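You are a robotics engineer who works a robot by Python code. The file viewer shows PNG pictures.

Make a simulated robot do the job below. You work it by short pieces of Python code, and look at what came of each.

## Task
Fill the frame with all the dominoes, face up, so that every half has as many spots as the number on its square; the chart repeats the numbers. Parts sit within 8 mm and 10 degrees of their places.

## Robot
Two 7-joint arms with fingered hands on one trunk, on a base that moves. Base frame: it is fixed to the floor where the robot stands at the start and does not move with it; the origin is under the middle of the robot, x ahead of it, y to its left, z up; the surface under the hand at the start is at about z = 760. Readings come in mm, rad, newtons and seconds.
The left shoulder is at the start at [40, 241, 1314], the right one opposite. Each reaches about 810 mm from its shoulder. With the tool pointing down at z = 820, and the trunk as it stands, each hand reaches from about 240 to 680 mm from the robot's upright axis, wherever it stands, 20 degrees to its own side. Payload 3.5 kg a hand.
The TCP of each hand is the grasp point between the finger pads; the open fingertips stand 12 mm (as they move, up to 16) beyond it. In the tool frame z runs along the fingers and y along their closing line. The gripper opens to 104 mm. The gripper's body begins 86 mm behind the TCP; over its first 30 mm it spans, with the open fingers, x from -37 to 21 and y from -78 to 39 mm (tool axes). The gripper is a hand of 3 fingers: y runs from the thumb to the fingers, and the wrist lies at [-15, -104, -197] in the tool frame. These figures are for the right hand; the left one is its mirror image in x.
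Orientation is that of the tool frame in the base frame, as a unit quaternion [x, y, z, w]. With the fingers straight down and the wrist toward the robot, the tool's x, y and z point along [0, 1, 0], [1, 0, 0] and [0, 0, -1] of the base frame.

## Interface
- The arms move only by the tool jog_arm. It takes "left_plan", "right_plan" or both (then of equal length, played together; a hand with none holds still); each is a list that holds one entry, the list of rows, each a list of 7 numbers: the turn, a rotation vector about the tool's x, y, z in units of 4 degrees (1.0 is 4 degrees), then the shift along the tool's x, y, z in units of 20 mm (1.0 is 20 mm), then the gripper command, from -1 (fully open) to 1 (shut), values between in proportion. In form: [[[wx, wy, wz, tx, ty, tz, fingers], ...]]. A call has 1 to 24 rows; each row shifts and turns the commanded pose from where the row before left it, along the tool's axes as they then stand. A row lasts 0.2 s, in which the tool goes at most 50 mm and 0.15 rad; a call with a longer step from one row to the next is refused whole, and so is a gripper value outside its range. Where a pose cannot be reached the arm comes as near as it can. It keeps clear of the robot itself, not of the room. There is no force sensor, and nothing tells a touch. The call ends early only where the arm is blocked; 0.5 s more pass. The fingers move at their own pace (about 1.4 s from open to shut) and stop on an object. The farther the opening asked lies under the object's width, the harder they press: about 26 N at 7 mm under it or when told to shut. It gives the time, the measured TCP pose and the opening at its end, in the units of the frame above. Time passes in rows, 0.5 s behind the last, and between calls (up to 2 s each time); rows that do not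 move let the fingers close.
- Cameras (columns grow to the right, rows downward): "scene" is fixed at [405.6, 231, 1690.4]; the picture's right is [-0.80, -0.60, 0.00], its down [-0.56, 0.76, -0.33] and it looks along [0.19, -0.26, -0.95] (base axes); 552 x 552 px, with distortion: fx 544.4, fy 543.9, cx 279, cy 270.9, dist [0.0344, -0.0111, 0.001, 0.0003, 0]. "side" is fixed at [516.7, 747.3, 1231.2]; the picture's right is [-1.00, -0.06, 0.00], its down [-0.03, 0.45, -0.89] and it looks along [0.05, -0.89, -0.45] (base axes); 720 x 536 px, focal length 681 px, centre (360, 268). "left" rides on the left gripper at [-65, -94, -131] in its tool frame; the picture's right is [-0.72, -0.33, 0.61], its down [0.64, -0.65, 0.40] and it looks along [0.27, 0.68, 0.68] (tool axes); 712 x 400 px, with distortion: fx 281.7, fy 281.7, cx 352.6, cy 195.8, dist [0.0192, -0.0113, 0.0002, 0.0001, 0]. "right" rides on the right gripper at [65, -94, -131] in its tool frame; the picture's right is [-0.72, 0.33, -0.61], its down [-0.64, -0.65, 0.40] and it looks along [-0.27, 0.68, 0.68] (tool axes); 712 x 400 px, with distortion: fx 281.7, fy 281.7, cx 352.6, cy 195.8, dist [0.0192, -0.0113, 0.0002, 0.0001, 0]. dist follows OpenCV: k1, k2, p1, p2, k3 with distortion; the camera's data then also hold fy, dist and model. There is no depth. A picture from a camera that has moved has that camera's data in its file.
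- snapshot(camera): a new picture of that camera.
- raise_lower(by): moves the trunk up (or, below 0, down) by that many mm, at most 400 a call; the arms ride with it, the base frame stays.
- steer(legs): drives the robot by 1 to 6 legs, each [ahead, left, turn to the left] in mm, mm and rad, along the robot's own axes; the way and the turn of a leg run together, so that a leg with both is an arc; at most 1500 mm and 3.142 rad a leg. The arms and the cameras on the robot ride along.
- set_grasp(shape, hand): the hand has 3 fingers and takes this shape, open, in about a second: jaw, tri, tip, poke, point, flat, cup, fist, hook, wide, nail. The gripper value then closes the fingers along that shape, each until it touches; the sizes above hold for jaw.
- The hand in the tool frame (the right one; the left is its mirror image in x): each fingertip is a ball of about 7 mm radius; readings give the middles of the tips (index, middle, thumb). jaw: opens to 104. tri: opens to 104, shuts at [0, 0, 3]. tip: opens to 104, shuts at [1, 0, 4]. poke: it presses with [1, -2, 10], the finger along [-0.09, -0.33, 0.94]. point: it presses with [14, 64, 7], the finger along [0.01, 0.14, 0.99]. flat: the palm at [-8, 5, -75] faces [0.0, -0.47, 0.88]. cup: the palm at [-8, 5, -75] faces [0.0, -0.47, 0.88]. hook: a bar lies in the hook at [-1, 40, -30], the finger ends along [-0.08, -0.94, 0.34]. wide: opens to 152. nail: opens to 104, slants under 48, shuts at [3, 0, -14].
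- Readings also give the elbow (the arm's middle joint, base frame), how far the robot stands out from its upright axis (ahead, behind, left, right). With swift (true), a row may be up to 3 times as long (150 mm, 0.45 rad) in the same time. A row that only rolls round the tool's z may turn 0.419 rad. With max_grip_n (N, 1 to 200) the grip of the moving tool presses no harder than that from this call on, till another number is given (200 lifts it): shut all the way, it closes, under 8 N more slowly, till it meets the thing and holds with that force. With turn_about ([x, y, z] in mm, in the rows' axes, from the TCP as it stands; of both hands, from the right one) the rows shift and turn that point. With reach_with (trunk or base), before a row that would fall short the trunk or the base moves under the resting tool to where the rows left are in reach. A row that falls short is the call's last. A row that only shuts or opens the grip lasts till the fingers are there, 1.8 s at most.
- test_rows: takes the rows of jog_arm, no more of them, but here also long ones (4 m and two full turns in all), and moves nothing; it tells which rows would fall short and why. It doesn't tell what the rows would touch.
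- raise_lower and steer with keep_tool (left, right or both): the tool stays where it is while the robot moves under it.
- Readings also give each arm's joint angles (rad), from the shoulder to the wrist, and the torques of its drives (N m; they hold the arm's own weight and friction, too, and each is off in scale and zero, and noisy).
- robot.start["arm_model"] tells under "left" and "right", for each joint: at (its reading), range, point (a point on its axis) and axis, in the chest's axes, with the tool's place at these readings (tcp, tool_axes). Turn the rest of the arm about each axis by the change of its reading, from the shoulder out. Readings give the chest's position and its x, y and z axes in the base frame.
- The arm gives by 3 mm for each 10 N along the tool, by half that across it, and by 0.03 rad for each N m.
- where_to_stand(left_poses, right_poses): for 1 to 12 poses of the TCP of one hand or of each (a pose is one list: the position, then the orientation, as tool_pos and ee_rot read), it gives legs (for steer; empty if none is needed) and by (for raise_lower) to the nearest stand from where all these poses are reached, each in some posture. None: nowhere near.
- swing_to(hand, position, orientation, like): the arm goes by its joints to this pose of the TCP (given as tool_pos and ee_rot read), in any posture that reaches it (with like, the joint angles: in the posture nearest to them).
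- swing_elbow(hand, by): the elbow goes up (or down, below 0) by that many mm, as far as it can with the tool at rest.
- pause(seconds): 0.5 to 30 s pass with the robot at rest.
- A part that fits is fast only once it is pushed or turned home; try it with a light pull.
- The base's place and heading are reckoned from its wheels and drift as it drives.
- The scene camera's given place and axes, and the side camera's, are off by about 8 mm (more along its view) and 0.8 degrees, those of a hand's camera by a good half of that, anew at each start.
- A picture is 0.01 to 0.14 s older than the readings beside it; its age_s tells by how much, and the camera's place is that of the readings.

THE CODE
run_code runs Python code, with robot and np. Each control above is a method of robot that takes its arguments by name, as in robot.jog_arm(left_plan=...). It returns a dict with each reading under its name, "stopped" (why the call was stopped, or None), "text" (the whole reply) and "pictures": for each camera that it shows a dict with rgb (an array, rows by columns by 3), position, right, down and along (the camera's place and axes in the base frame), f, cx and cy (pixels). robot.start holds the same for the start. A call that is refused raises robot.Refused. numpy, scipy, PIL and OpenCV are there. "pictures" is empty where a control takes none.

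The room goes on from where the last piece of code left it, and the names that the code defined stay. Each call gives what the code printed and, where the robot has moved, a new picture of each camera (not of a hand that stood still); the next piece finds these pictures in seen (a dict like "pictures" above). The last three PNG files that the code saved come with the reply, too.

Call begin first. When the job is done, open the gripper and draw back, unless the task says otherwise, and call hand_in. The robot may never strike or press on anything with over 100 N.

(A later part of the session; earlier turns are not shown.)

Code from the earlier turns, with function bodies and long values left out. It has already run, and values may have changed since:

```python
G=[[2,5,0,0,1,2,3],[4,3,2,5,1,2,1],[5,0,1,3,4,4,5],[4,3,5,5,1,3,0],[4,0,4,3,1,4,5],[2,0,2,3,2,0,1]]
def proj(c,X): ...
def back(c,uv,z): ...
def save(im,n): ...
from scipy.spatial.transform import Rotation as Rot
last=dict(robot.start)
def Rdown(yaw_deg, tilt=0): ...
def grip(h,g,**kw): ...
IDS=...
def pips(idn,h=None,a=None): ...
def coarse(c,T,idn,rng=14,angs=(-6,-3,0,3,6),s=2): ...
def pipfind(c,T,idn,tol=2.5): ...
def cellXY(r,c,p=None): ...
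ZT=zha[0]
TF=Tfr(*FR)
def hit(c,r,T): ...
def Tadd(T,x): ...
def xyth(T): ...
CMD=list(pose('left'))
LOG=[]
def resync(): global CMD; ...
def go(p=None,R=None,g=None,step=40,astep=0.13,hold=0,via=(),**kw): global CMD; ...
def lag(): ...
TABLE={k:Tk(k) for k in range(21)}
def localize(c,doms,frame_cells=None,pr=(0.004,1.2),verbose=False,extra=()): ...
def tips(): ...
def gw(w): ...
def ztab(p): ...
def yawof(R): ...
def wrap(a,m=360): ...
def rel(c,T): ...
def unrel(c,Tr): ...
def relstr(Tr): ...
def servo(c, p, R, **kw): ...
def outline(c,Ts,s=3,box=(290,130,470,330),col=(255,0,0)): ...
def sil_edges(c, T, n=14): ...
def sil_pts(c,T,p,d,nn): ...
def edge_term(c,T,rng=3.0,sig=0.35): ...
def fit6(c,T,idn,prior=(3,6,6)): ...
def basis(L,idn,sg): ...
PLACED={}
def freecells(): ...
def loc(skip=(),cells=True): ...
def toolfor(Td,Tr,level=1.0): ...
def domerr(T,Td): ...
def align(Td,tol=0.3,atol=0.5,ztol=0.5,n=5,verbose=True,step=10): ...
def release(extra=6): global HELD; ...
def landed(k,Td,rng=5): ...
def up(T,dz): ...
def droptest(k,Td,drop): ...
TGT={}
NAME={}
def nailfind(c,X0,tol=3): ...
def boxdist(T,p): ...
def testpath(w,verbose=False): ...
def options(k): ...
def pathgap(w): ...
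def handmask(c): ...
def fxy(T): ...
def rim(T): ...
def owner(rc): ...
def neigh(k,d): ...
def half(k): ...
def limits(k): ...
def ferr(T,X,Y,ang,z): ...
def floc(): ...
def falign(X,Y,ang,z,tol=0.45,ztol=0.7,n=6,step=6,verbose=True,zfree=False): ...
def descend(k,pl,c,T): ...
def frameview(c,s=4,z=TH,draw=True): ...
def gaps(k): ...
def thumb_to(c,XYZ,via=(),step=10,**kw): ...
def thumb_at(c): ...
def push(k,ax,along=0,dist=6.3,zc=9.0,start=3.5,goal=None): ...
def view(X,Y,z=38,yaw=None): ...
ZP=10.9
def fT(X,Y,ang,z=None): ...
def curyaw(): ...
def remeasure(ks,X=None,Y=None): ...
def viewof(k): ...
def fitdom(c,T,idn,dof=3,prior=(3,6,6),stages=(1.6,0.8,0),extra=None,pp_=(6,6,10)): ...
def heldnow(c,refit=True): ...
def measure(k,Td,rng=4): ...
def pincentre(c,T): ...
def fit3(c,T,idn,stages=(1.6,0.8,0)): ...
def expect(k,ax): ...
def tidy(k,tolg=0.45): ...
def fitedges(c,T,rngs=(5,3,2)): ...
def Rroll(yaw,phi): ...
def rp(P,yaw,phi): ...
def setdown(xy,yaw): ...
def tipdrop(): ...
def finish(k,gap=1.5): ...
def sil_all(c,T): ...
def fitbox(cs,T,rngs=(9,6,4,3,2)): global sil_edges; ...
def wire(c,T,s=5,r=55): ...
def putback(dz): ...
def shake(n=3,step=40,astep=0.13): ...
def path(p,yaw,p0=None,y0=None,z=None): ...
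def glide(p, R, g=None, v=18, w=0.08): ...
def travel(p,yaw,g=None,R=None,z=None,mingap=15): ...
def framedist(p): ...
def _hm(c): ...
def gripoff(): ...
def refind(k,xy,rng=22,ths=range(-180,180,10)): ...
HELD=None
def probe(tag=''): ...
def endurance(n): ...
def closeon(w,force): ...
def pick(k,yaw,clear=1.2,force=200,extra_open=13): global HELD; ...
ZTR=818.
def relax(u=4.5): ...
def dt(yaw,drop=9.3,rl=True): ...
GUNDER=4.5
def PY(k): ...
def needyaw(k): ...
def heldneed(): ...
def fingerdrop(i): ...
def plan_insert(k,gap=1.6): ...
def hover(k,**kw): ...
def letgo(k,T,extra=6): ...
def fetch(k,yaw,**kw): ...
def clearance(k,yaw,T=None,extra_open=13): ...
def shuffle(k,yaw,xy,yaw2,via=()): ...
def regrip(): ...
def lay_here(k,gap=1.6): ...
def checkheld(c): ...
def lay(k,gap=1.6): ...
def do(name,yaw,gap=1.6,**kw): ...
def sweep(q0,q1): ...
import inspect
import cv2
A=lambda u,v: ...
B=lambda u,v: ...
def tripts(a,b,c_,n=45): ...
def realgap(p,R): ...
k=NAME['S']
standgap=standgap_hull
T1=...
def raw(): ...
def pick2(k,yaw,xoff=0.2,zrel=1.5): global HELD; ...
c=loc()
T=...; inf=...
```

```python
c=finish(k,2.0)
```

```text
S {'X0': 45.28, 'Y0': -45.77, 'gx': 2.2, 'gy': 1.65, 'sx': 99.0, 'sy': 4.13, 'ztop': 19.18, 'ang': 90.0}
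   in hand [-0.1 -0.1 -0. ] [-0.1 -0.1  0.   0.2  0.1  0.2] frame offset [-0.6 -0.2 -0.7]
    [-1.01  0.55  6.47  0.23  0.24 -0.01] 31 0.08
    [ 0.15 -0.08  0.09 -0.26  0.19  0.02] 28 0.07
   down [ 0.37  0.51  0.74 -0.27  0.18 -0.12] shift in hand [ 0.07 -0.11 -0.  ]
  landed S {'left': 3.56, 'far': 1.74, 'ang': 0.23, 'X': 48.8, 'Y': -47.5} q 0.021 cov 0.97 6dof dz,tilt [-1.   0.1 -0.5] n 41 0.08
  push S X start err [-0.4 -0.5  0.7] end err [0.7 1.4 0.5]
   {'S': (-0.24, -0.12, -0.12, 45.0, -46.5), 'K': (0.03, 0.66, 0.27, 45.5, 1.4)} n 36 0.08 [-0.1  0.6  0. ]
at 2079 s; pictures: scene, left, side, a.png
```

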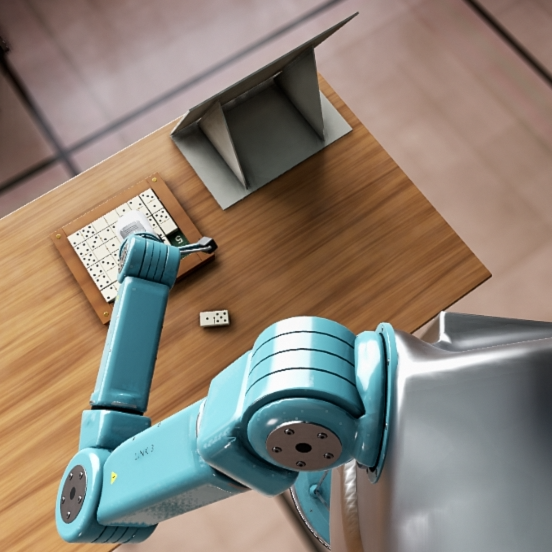

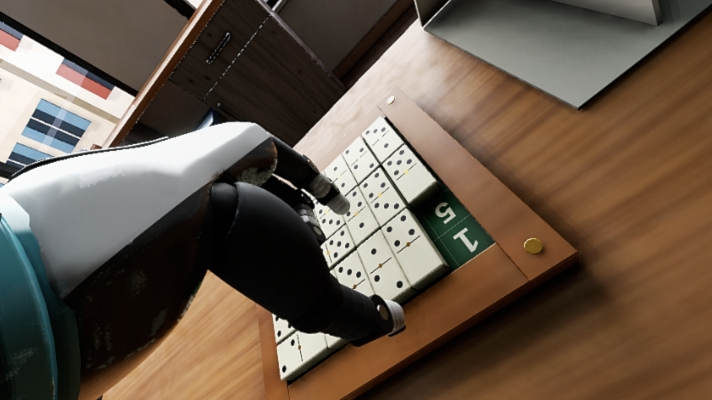

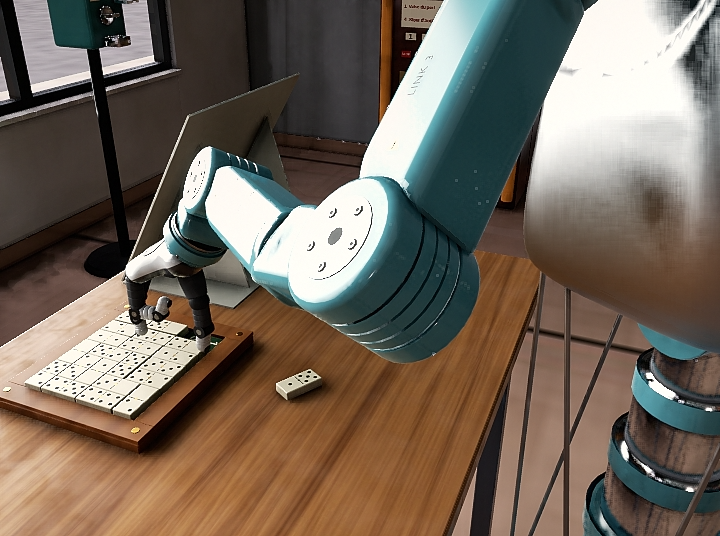

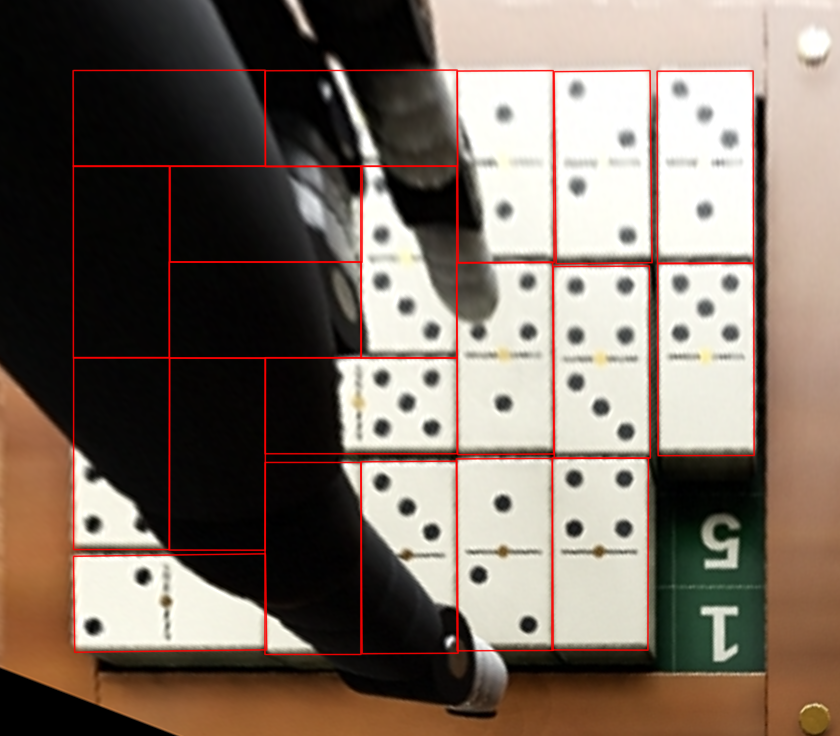

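```python
c=remeasure([NAME[n] for n in 'LSE'])
k=NAME['T']; print(np.round(limits(k),2), xyth(TABLE[k]), needyaw(k))
T=TABLE[k]
travel((660,160,ZTR),-80)
travel(np.r_[T[0][:2],T[0][2]+24],-139,g=gw(61))
c=pick2(k,-139); print(heldneed())
glide((660,200,CMD[0][2]),Rdown(PY(k),1),v=12,w=0.06); c=loc(); print(checkheld(c), relstr(HELD['Tr']), last['left_gripper_width'], last['left_joint angles']); print(plan_insert(k,1.6))
```

```text
{'L': (1.96, 0.25, 0.19, 71.5, 2.0), 'S': (-0.25, -0.09, -0.13, 45.0, -46.5), 'E': (1.29, 0.02, -0.06, 71.3, 50.3)} n 34 0.08 [-0.1  0.6 -0. ]
[ 57.1   86.5  -22.02 -73.9 ] [ 626.235  111.442 -139.071] -139.07140064300717
   e [-0.78  0.83  5.78] cmd z 778.2 read z 778.8 top 771.7
   e [ 0.8   0.09 -0.5 ] cmd z 772.4 read z 771.1 top 772.4
   e [ 0.65  0.13 -0.51] cmd z 772.8 read z 771.1 top 772.5
   e [-0.25 -0.12  0.79] cmd z 773.2 read z 773.0 top 771.1
   on table pos [ 0.68 -1.69  1.88] yaw -90.2 tilt 0.5,-0.6 0.038 42.4
   lifted pos [ 0.51 -2.08  1.92] yaw -90.1 tilt -0.2,-1.2 q 0.037 0.23 42.4
0.0816883753706179
   slipped [ 5.7  0.5 -3.7 -3.9  2.2 -4.4] 0.041 41.9
Traceback (most recent call last):
  File "code121", line 7, in <module>
    glide((660,200,CMD[0][2]),Rdown(PY(k),1),v=12,w=0.06); c=loc(); print(checkheld(c), relstr(HELD['Tr']), last['left_gripper_width'], last['left_joint angles']); print(plan_insert(k,1.6))
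                                                                          ~~~~~~~~~^^^
  File "code88", line 9, in checkheld
    if inf['q']>0.09 or abs(d[:3]).max()>2.5 or abs(d[3:]).max()>4 or last['left_gripper_width']<HELD['w']-8: raise RuntimeError('moved in hand')
                                                                                                              ^^^^^^^^^^^^^^^^^^^^^^^^^^^^^^^^^^^
RuntimeError: moved in hand
at 2102 s; pictures: scene, left, side
```

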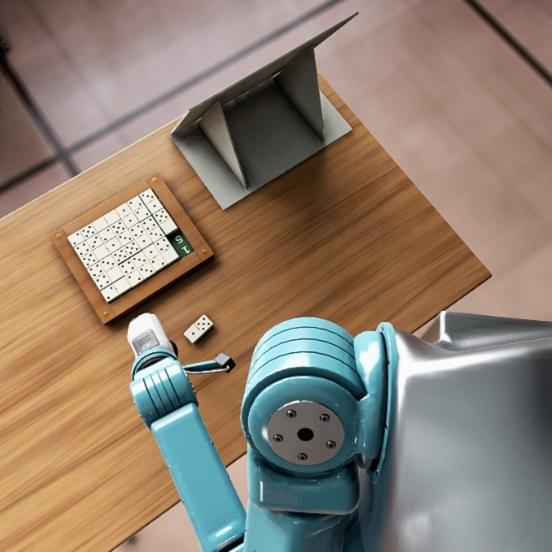

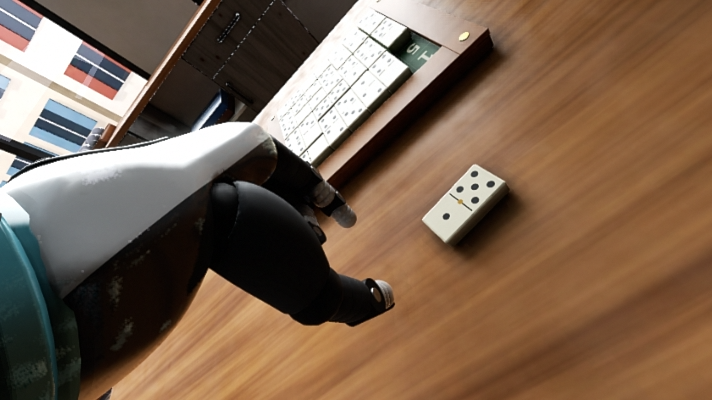

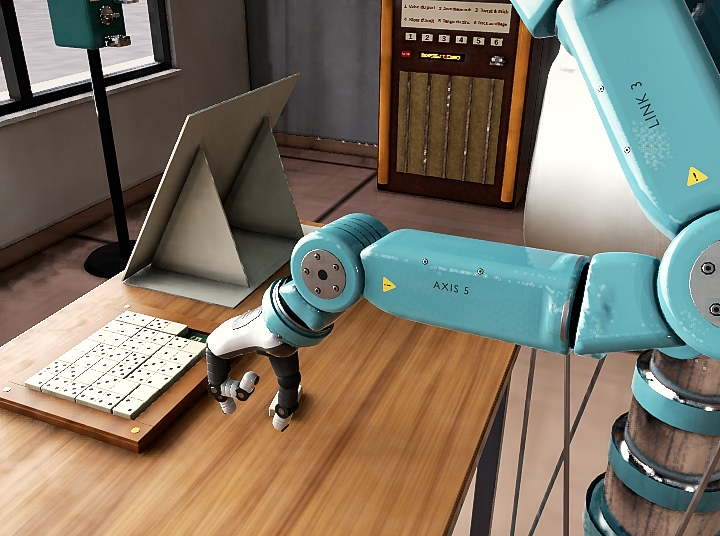

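```python
HELD=None; grip('left',gw(61))
c=raw(); xy=back(c,[(465,198)],ZT)[0]; print(xy)
refind(k,xy[:2],rng=10,ths=range(-140,-60,10)); print(needyaw(k), framedist(TABLE[k][0]))
print(GUNDER)
```

```text
[636.731 138.417 771.599]
found [638.398 141.484 -99.575] 0.87 0.028
-99.57519762502727 94.8116925598178
4.5
at 2103 s; pictures: scene, left, side
```

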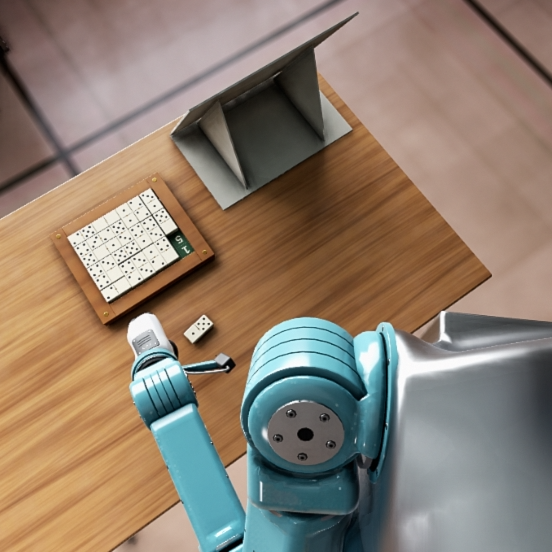

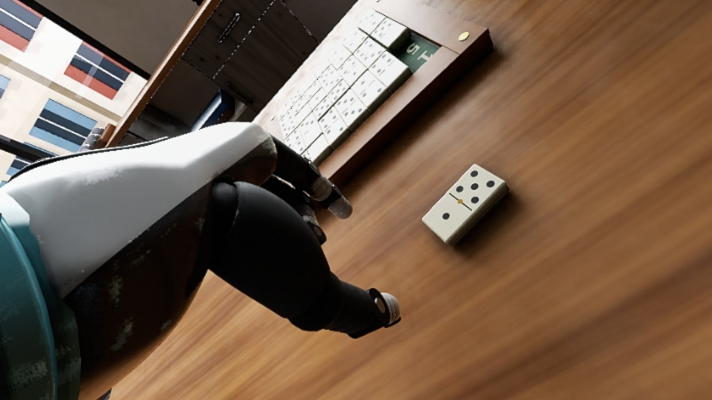

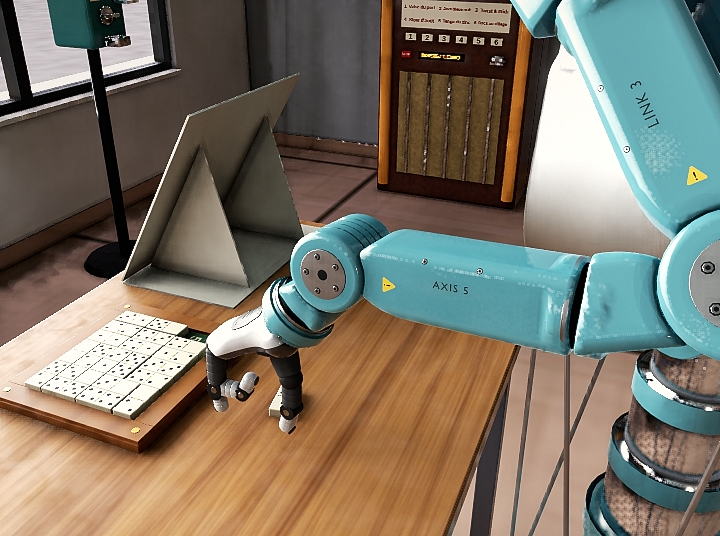

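```python
T=TABLE[k]
travel(np.r_[T[0][:2],T[0][2]+24],-99.6,g=gw(61))
c=pick2(k,-99.6,xoff=0.0,zrel=1.2)
go(CMD[0]-[0,0,18],step=6,hold=1)
glide((655,85,CMD[0][2]),Rdown(PY(k),1),v=10,w=0.05); c=loc(); print(checkheld(c), relstr(HELD['Tr']), last['left_gripper_width'], last['left_joint angles'], c['n']); print(plan_insert(k,1.6))
```

```text
e [-0.59 -0.55  3.13] cmd z 775.9 read z 775.2 top 772.5
   e [-0.22  0.32  1.45] cmd z 772.7 read z 773.0 top 771.9
   e [0.17 0.27 0.11] cmd z 771.6 read z 772.5 top 770.5
   on table pos [-0.36 -3.74  0.97] yaw -90.3 tilt 0.1,-1.1 0.027 43.3
   lifted pos [ 1.71 -6.06  1.29] yaw -86.1 tilt -0.6,-11.6 q 0.214 0.59 41.9
Traceback (most recent call last):
  File "code123", line 3, in <module>
    c=pick2(k,-99.6,xoff=0.0,zrel=1.2)
  File "code118", line 25, in pick2
    if inf['q']>0.1 or last['left_gripper_width']<38 or abs(domerr(Tr,Tr0)[3:]).max()>4.5: raise RuntimeError('pick looks wrong')
                                                                                           ^^^^^^^^^^^^^^^^^^^^^^^^^^^^^^^^^^^^^^
RuntimeError: pick looks wrong
at 2114 s; pictures: scene, left, side
```

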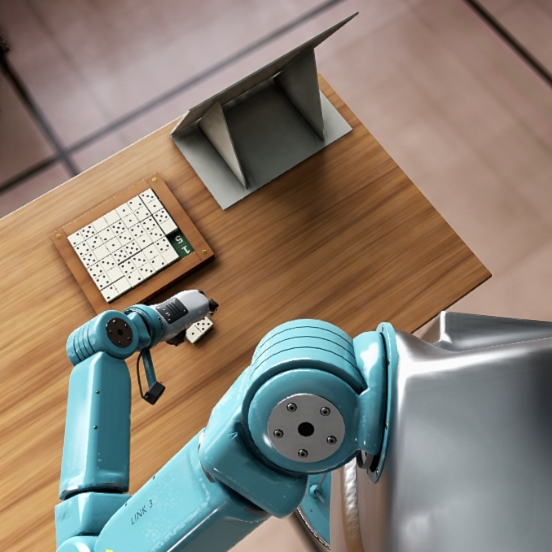

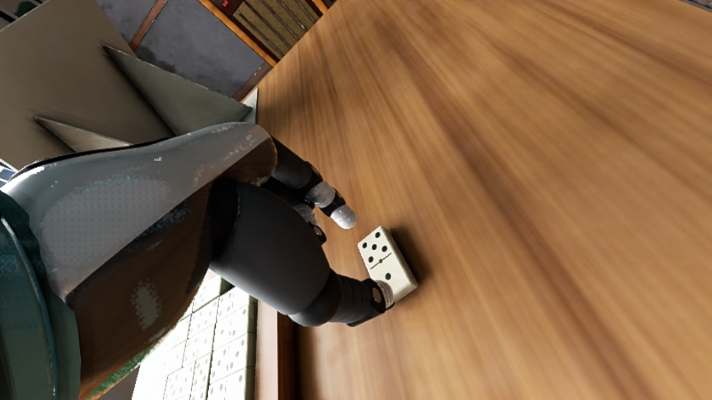

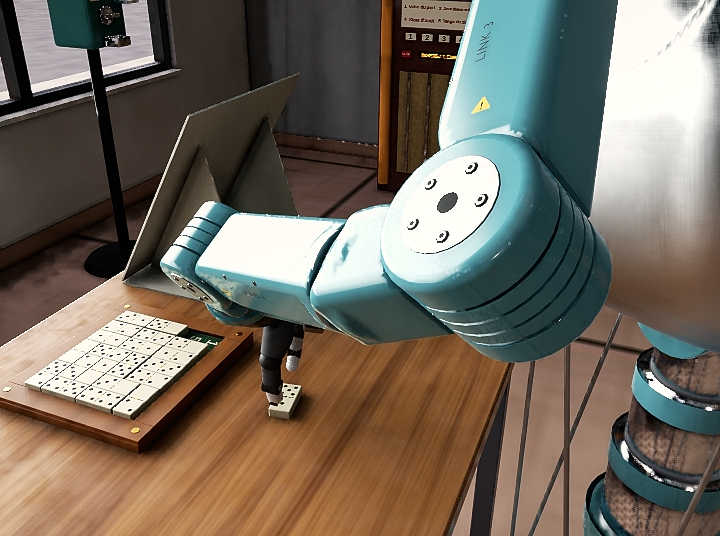

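```python
HELD=None; grip('left',gw(61)); go(hold=1)
c=raw(); sc,T1=coarse(c,T,IDS[k],rng=8,angs=(-6,-3,0,3,6)); T1,inf=fitdom(c,T1,IDS[k]); TABLE[k]=T1; print(xyth(T1),inf['q'],last['left_gripper_width'])
for l in LOG[-8:]: print(l[0].round(1),l[2].round(1))
```

```text
[638.466 141.245 -99.621] 0.03547933577614718 62.1
[638.4 141.5 818. ] [638.5 140.6 819.6]
[638.4 141.5 795.6] [638.5 140.8 796.5]
[637.4 141.1 775.9] [636.7 140.5 775.2]
[638.  141.6 772.7] [637.1 140.6 773. ]
[638.2 141.4 771.6] [637.8 140.4 772.5]
[638.2 141.4 771.6] [637.6 140.4 772.5]
[638.2 141.4 795.6] [638.8 140.1 797.1]
[638.2 141.4 795.6] [638.8 140.  796.8]
at 2116 s; pictures: scene, left, side
```

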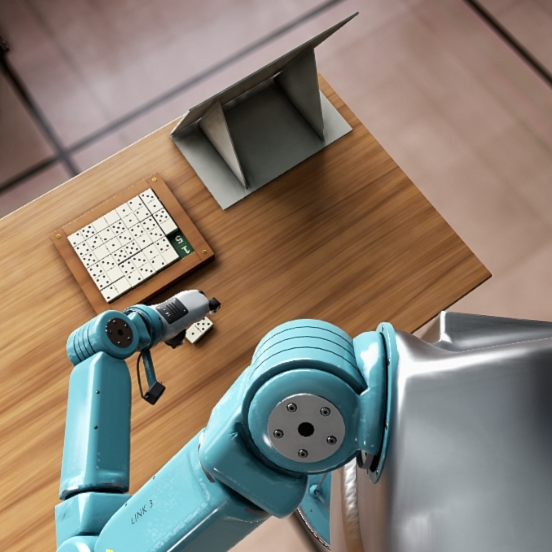

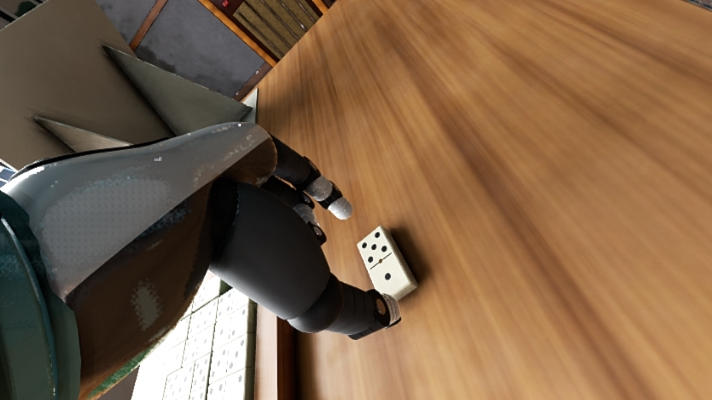

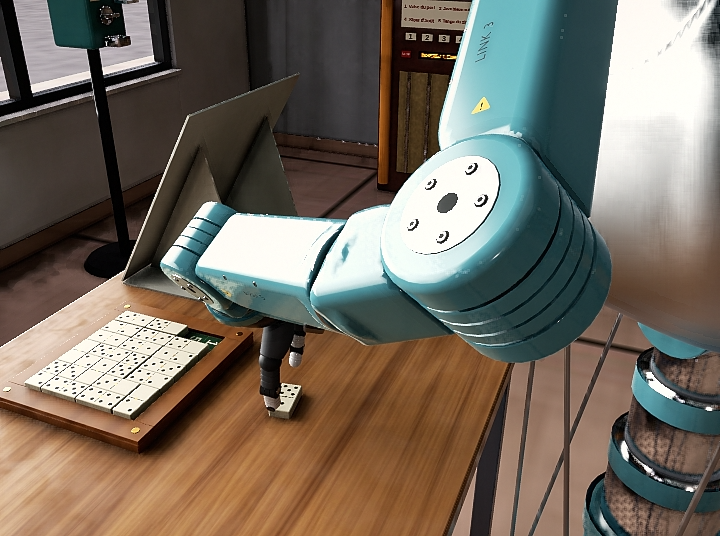

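```python
src=inspect.getsource(pick2).replace('def pick2(k,yaw,xoff=0.2,zrel=1.5)','def pick3(k,yaw,xoff=0.0,zrel=1.6,lift=6)').replace('go(CMD[0]+[0,0,24],step=8,hold=1)','go(CMD[0]+[0,0,lift],step=2,hold=1)')
exec(src)
c=pick3(k,-99.6,zrel=1.7); print(last['left_fingertips'])
```

```text
e [-0.36 -0.24  4.1 ] cmd z 776.8 read z 777.4 top 771.9
   e [0.58 0.42 0.57] cmd z 772.7 read z 773.7 top 772.0
   e [0.63 0.39 0.52] cmd z 772.3 read z 773.8 top 772.1
   e [-0.26  0.16 -0.  ] cmd z 771.9 read z 773.1 top 771.4
   on table pos [ 0.36 -1.98  1.62] yaw -89.6 tilt 0.4,-0.9 0.026 42.5
   lifted pos [ 0.34 -2.15  1.65] yaw -89.7 tilt 0.3,-0.7 q 0.028 0.24 42.8
[[-0.3, 27.6, 4.6], [9.4, -3.9, -49.0], [-0.9, -32.4, 2.9]]
at 2122 s; pictures: scene, left, side
```

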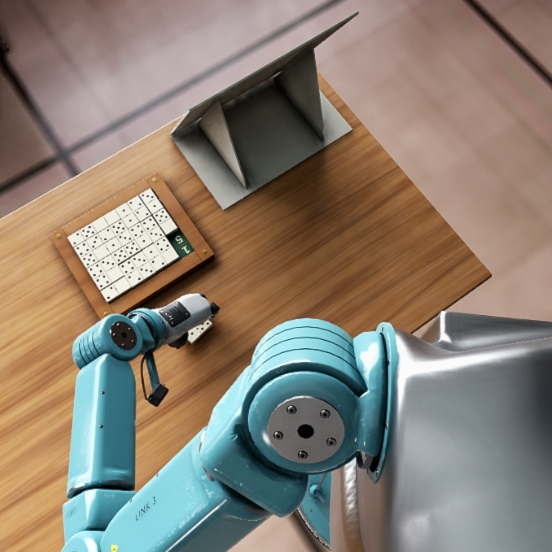

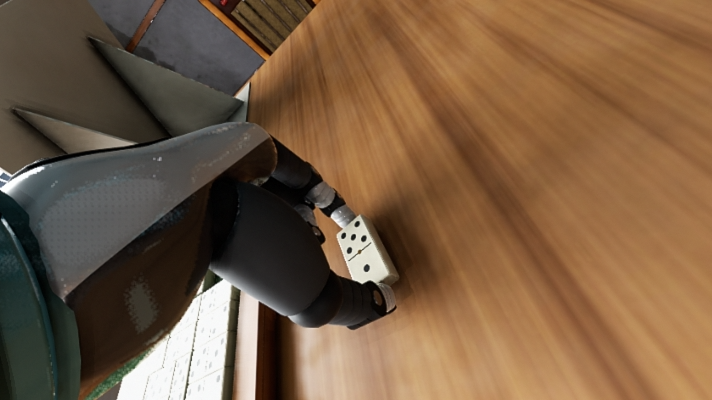

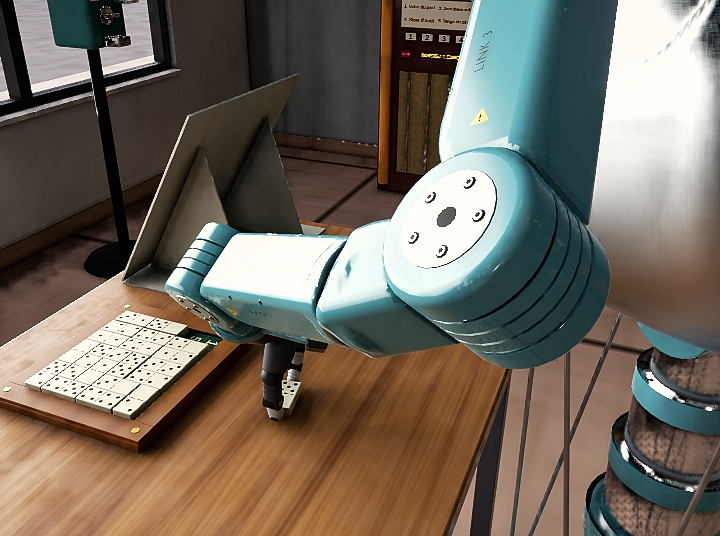

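```python
glide((655,85,CMD[0][2]+1),Rdown(PY(k),1),v=10,w=0.05); c=loc(); print(checkheld(c), relstr(HELD['Tr']), last['left_gripper_width'], last['left_joint angles'], c['n']); print(plan_insert(k,1.6))
```

```text
(array([-0.076, -0.055, -0.   , -0.   ,  0.   , -0.2  ]), array([-0.016, -0.028, -0.07 , -0.111,  0.178, -0.138])) pos [ 0.29 -2.23  1.65] yaw -89.9 tilt 0.3,-0.7 42.8 [-0.579, 0.059, 0.363, 2.227, -0.061, -1.014, 0.553] 1
{'X0': np.float64(69.09540382605456), 'Y0': np.float64(-46.02306890100664), 'gx': np.float64(2.7022980869727213), 'gy': np.float64(1.550772439597347), 'sx': np.float64(5.404596173945443), 'sy': np.float64(3.876931098993367), 'ztop': 20.30783940938842, 'ang': np.float64(90.0)}
at 2129 s; pictures: scene, left, side
```

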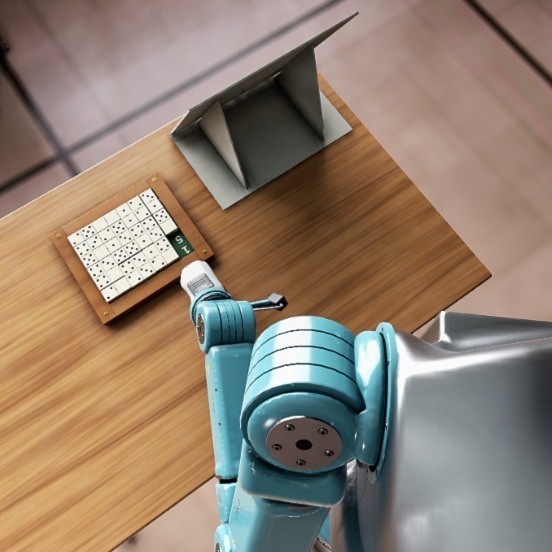

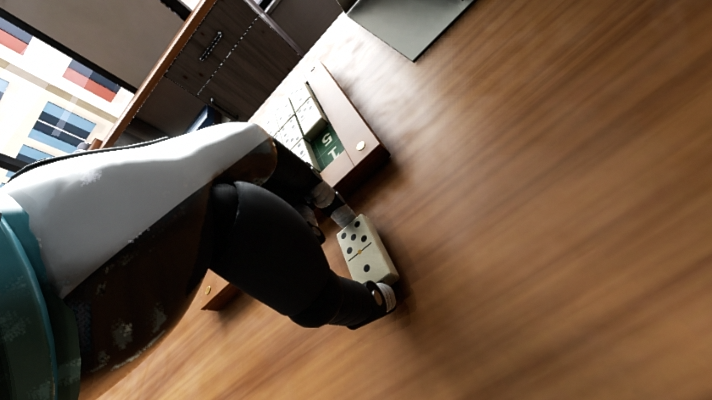

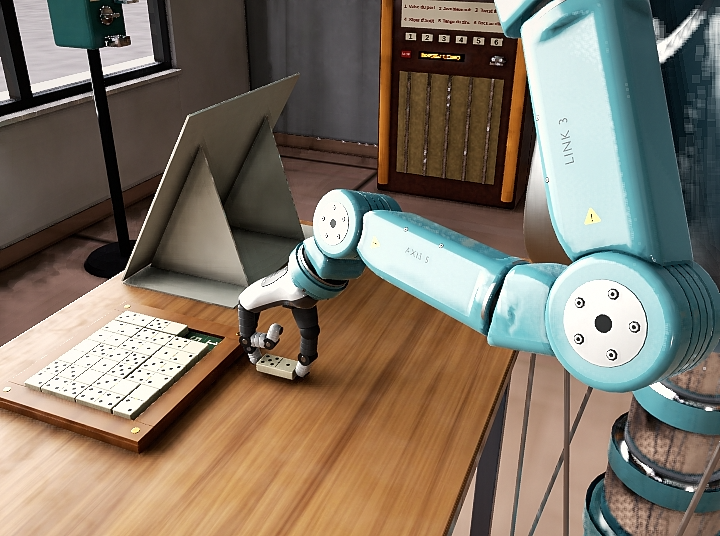

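```python
pl=plan_insert(k,1.6); pl['gx']=2.2; pl['gy']=1.5
zh=2*ZP+2.4; X=pl['X0']+pl['gx']; Y=pl['Y0']-pl['gy']
p,R=toolfor(fT(X,Y,pl['ang'],zh+5),HELD['Tr']); print(p,standgap(p,R))
glide(np.r_[CMD[0][:2],p[2]],R,v=6); checkheld(raw()); glide(p,R,v=10)
c=floc(); d3,d=checkheld(c); print(d3.round(1),d.round(1),c['n'],c['dp'][3:].round(1))
c,T,e=falign(X,Y,pl['ang'],zh,tol=0.55,ztol=1.2,step=3); save(frameview(c),'a.png')
```

```text
[760.055  39.084 803.47 ] 70.57981985043168
[-0. -0. -0.  0.  0. -0.] [ 0.   0.  -0.  -0.   0.2  0.1] 30 [ 0.3 -0.  -0.6]
    [-0.3   0.39  4.57  0.09  0.17  0.17] 33 0.09
    [-0.14 -0.64 -0.28  0.15  0.23  0.13] 33 0.08
    [ 0.77  0.26  0.81 -0.38 -0.09 -0.29] 32 0.1
    [-0.1   0.4   0.22  0.1   0.18  0.12] 33 0.07
at 2137 s; pictures: scene, left, side, a.png
```

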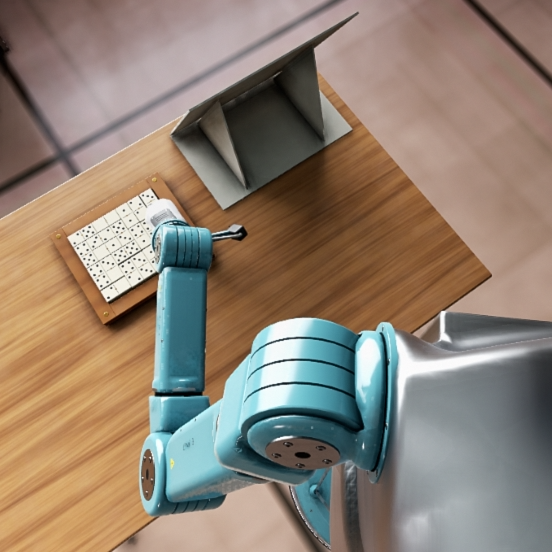

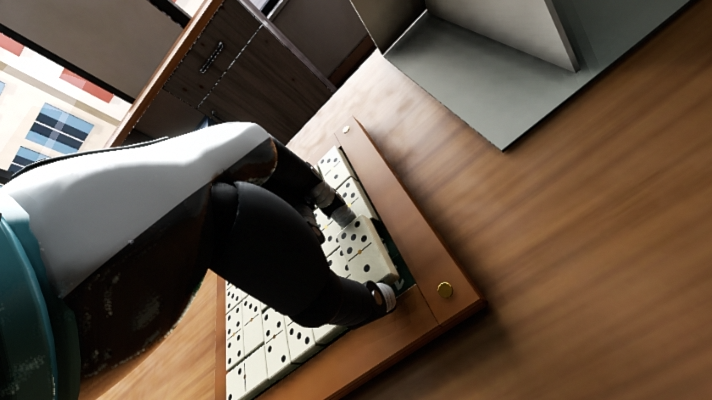

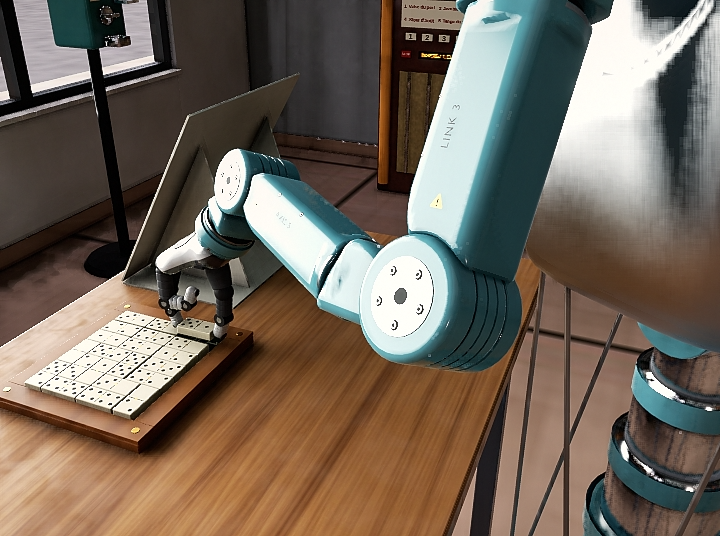

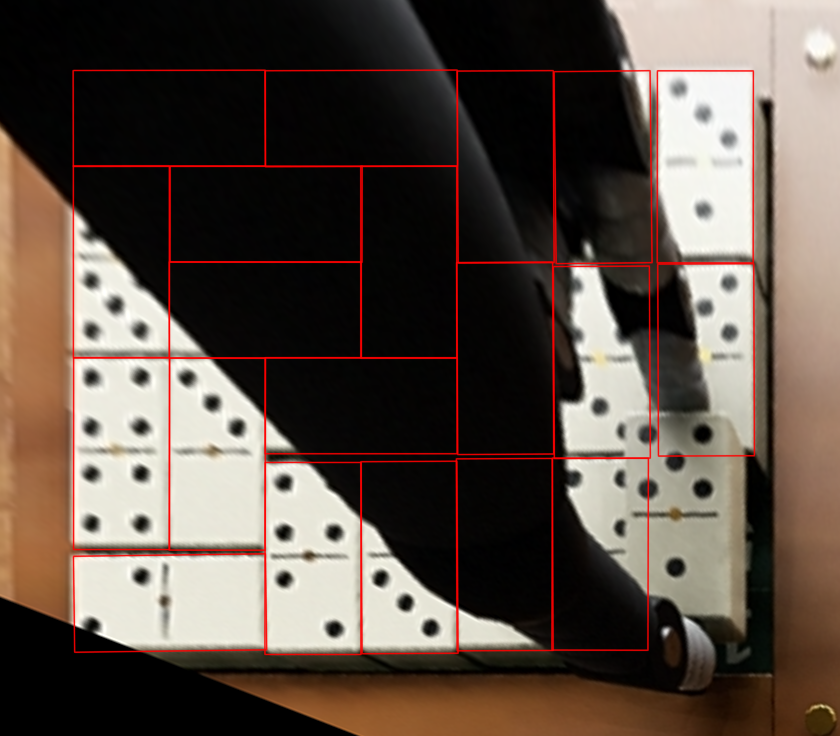

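```python
c,T,e=descend(k,pl,c,T); gx=pl['gx']+e[0]; gy=pl['gy']-e[1]; print(gx,gy)
if e[2]>1.3 or abs(e[4:]).max()>3 or not(1.2<gx<2.9) or not(0.8<gy<2.0):
    c,T,e=falign(X,Y,pl['ang'],pl['ztop'],tol=0.6,ztol=1.3,n=5)
    if e[2]>2 or abs(e[4:]).max()>4 or abs(e[:2]).max()>0.8: raise RuntimeError('not going in')
c=letgo(k,T); print(c['flat']); save(frameview(c),'a.png')
```

```text
down [ 0.21 -0.07  0.52  0.13  0.17  0.02] shift in hand [0.01 0.   0.  ]
2.412908412946277 1.5686777218541579
  landed T {'left': 1.36, 'far': 2.68, 'ang': 1.48, 'X': 70.5, 'Y': -48.7} q 0.029 cov 0.97 6dof dz,tilt [-0.7  0.2 -0.3] n 28 0.1
True
at 2141 s; pictures: scene, left, side, a.png
```

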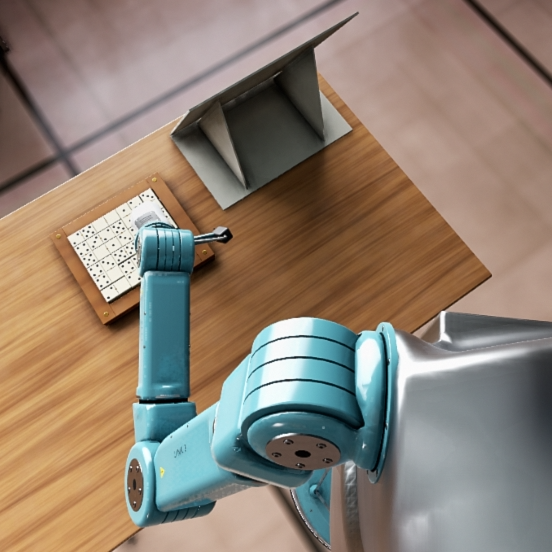

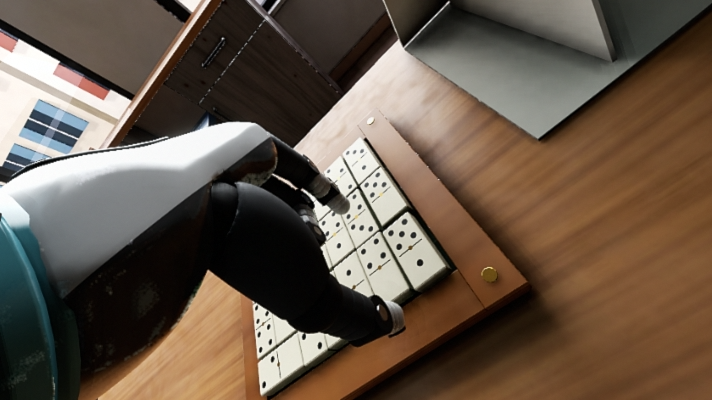

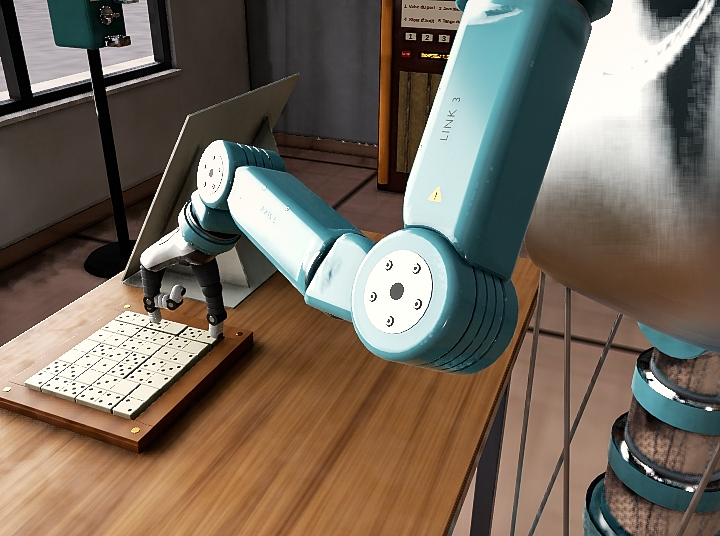

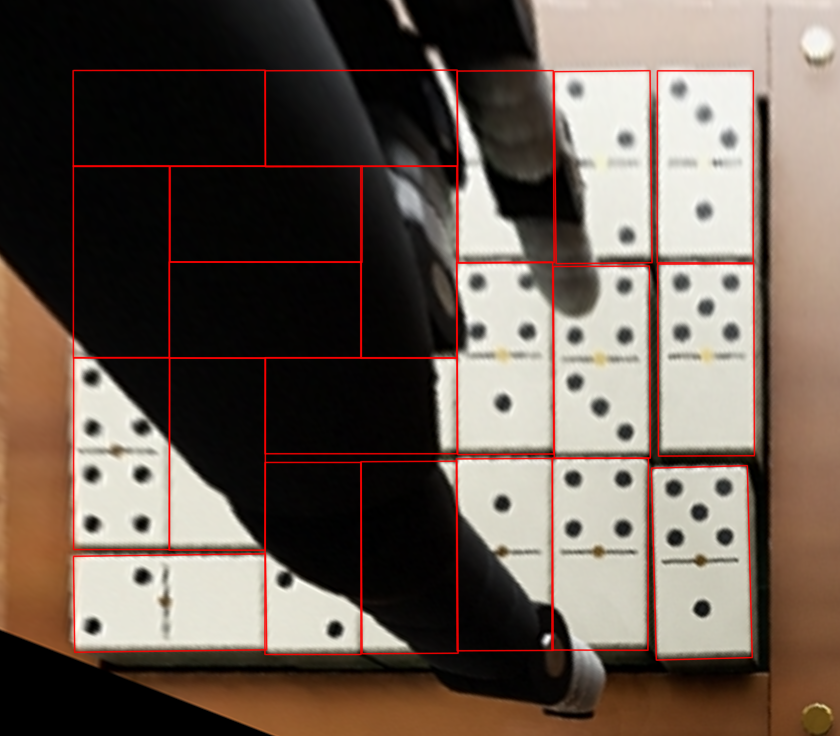

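```python
go(CMD[0]+[0,0,15],step=10)
view(-90,-20,55); c=floc(); print(c['n'],c['rms'],c['dp'][3:].round(1))
save(frameview(c),'a.png')
Gobs=np.full((6,7),-1); worst=[0,0,0,0]
for kk,Tp in sorted(PLACED.items(),key=lambda a:TGT[a[0]]['name']):
    T1,inf=fit3(c,Tp,IDS[kk]); T6,i6=fit6(c,T1,IDS[kk],prior=(1.5,3,3)); f=fxy(T1)
    cells=TGT[kk]['cells']; nom=np.mean([cellXY(*a)[:2] for a in cells],0)
    off=np.hypot(*(np.array(f[:2])-nom)); ang=wrap(f[2]-TGT[kk]['ang']); d=domerr(T6,T1)
    pp=pips(IDS[kk]); found=pipfind(c,T1,IDS[kk],tol=1.5)
    cnt={}
    for sgn in(-1,1):
        q=(T1[0]+T1[1]@[12*sgn,0,0]-TF[0])@TF[1]; rc=min(((r,cc) for r in range(6) for cc in range(7)),key=lambda a:np.hypot(*(cellXY(*a)[:2]-q[:2])))
        Gobs[rc]=sum(1 for j,uv in found if np.sign(pp[j][0])==sgn)
    print(TGT[kk]['name'],IDS[kk],'off',round(off,1),'ang',round(ang,1),'dz,tilt',d[2:5].round(1),'q',round(inf['q'],3))
print(Gobs); print(np.array(G)); print((Gobs==np.array(G)).all())
```

```text
104 0.1050897283411745 [-1.5  0.7 -1. ]
A (2, 5) off 1.0 ang 0.0 dz,tilt [-0.2  0.1  0.3] q 0.027
B (0, 0) off 2.3 ang 0.1 dz,tilt [ -4.4 -12.9   0. ] q 0.016
C (1, 1) off 3.4 ang 0.3 dz,tilt [-7.1 -0.2  2.3] q 0.02
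D (2, 2) off 3.7 ang 0.5 dz,tilt [-0.3 -0.5 -0.1] q 0.025
E (3, 1) off 3.1 ang 0.2 dz,tilt [-0.7 -0.7  0.2] q 0.023
F (5, 4) off 1.9 ang -0.0 dz,tilt [-0.6  0.3 -0.2] q 0.031
G (2, 3) off 2.1 ang -0.1 dz,tilt [-0.3  0.4 -0.1] q 0.025
H (3, 5) off 3.3 ang -0.0 dz,tilt [-2.   0.2 -0.7] q 0.027
I (1, 0) off 2.7 ang 0.1 dz,tilt [-3.8  0.2 -0. ] q 0.02
J (4, 1) off 4.2 ang 0.4 dz,tilt [-1.6 -0.7  0.5] q 0.024
K (4, 3) off 4.3 ang 0.5 dz,tilt [-0.4 -0.3  0. ] q 0.027
L (0, 5) off 3.2 ang 0.4 dz,tilt [-0.5  0.2 -0.2] q 0.022
M (4, 4) off 3.3 ang 0.0 dz,tilt [-0.3 -0.2  0.2] q 0.028
N (3, 0) off 3.4 ang 0.1 dz,tilt [-3.7 -1.8  1.6] q 0.017
O (5, 5) off 3.7 ang -0.1 dz,tilt [-0.3 -0.   0.4] q 0.028
P (2, 4) off 2.6 ang 0.1 dz,tilt [-0.4  0.3 -0.1] q 0.026
Q (3, 3) off 3.5 ang 0.2 dz,tilt [-0.4  0.5 -0.2] q 0.026
R (2, 1) off 4.6 ang 0.1 dz,tilt [-0.4  1.  -0.1] q 0.023
S (0, 4) off 5.3 ang 0.1 dz,tilt [-0.3  0.1 -0.2] q 0.022
T (1, 5) off 3.9 ang 1.4 dz,tilt [-0.2  0.3 -0. ] q 0.029
U (2, 0) off 3.1 ang 0.0 dz,tilt [ 0.  -0.5  0. ] q 0.02
[[2 5 0 0 1 2 3]
 [4 3 2 5 1 2 1]
 [5 0 1 3 4 4 5]
 [4 3 5 5 1 3 0]
 [4 0 4 3 1 4 5]
 [2 0 2 3 2 0 0]]
[[2 5 0 0 1 2 3]
 [4 3 2 5 1 2 1]
 [5 0 1 3 4 4 5]
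 [4 3 5 5 1 3 0]
 [4 0 4 3 1 4 5]
 [2 0 2 3 2 0 1]]
False
at 2144 s; pictures: scene, left, side, a.png
```

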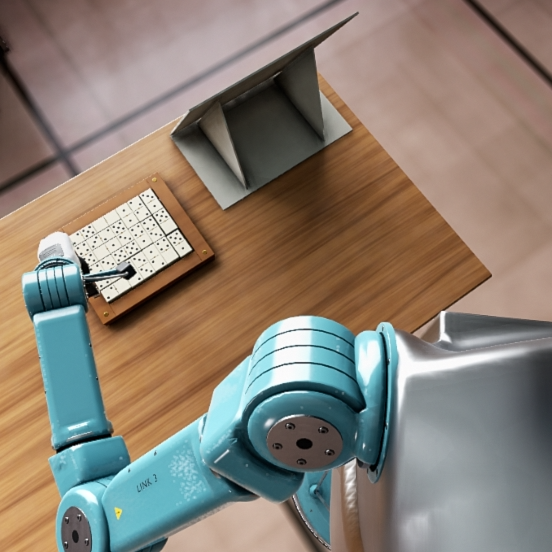

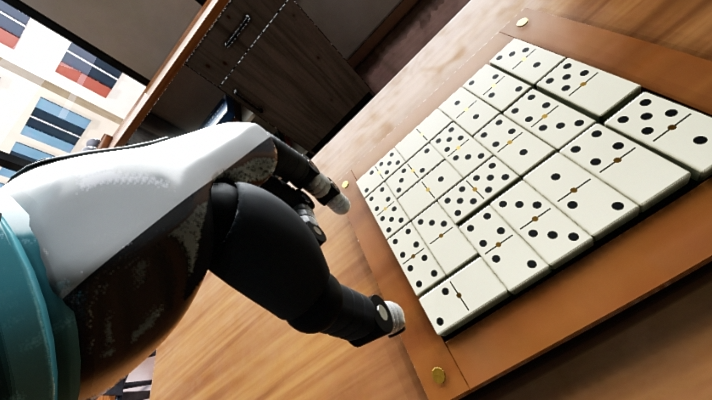

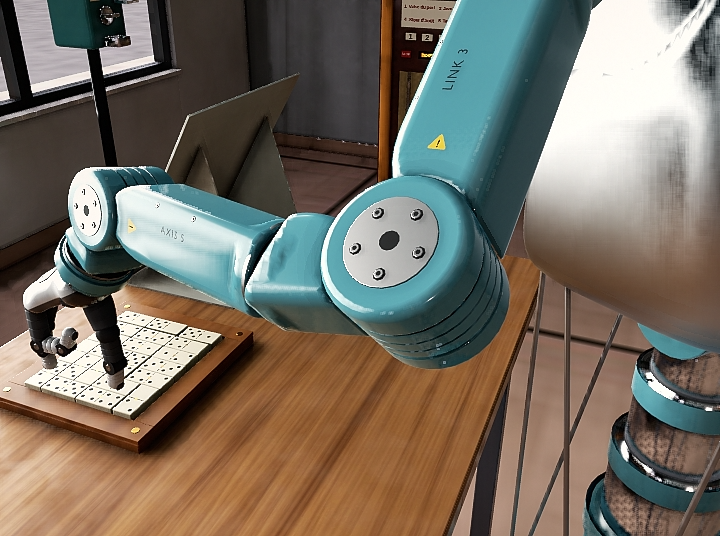

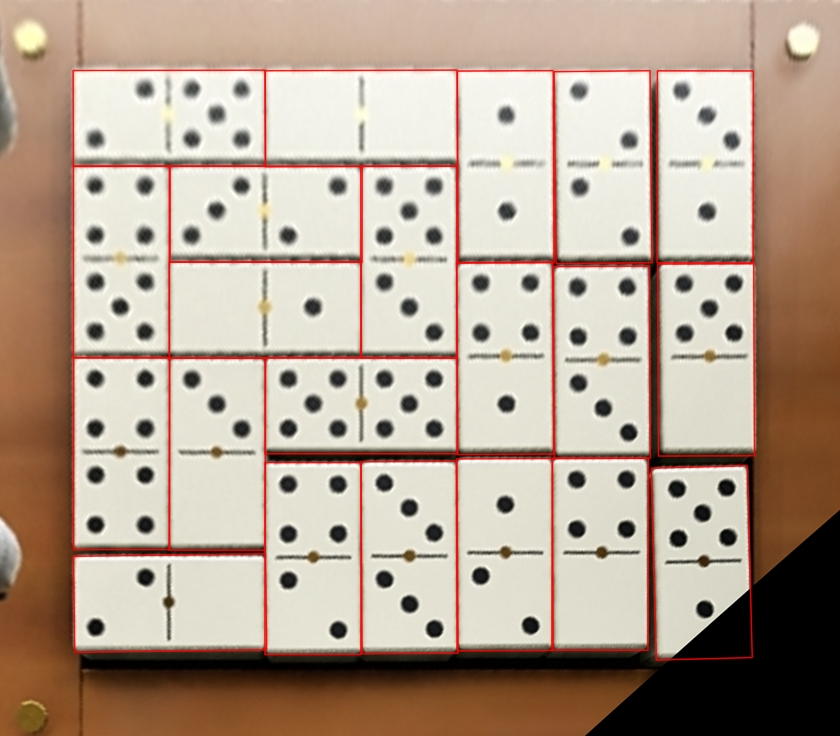

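```python
glide(CMD[0]+[0,0,60],CMD[1],v=20)
glide((690,330,960),Rdown(-20),g=-1,v=26)
s=robot.snapshot(camera='scene')['pictures']['scene']; sd=robot.snapshot(camera='side')['pictures']['side']
s0=robot.start['pictures']['scene']
a=np.hstack([cv2.resize(x['rgb'][0:340,30:380],None,fx=2,fy=2,interpolation=cv2.INTER_CUBIC) for x in (s0,s)]); save(a,'a.png')
save(cv2.resize(sd['rgb'][290:460,0:270],None,fx=4,fy=4,interpolation=cv2.INTER_CUBIC),'b.png')
def rect(cam):
    # top view of the frame, turned so that the digits read upright
    u=np.linspace(115,-115,690); v=np.linspace(-100,100,600); U,V=np.meshgrid(u,v)
    P=TF[0]+np.stack([U,V,0*U+4],-1)@TF[1].T+[12,0,0]; uv=proj(cam,P).astype(np.float32)
    return cv2.remap(cam['rgb'],uv[...,0],uv[...,1],cv2.INTER_CUBIC)
save(np.hstack([rect(s0),rect(s)]),'c.png'); print(last['left_gripper_width'],last['left_tool_pos'])
```

```text
98.1 [690.9, 329.0, 960.9]
at 2148 s; pictures: scene, left, side, a.png, b.png, c.png
```

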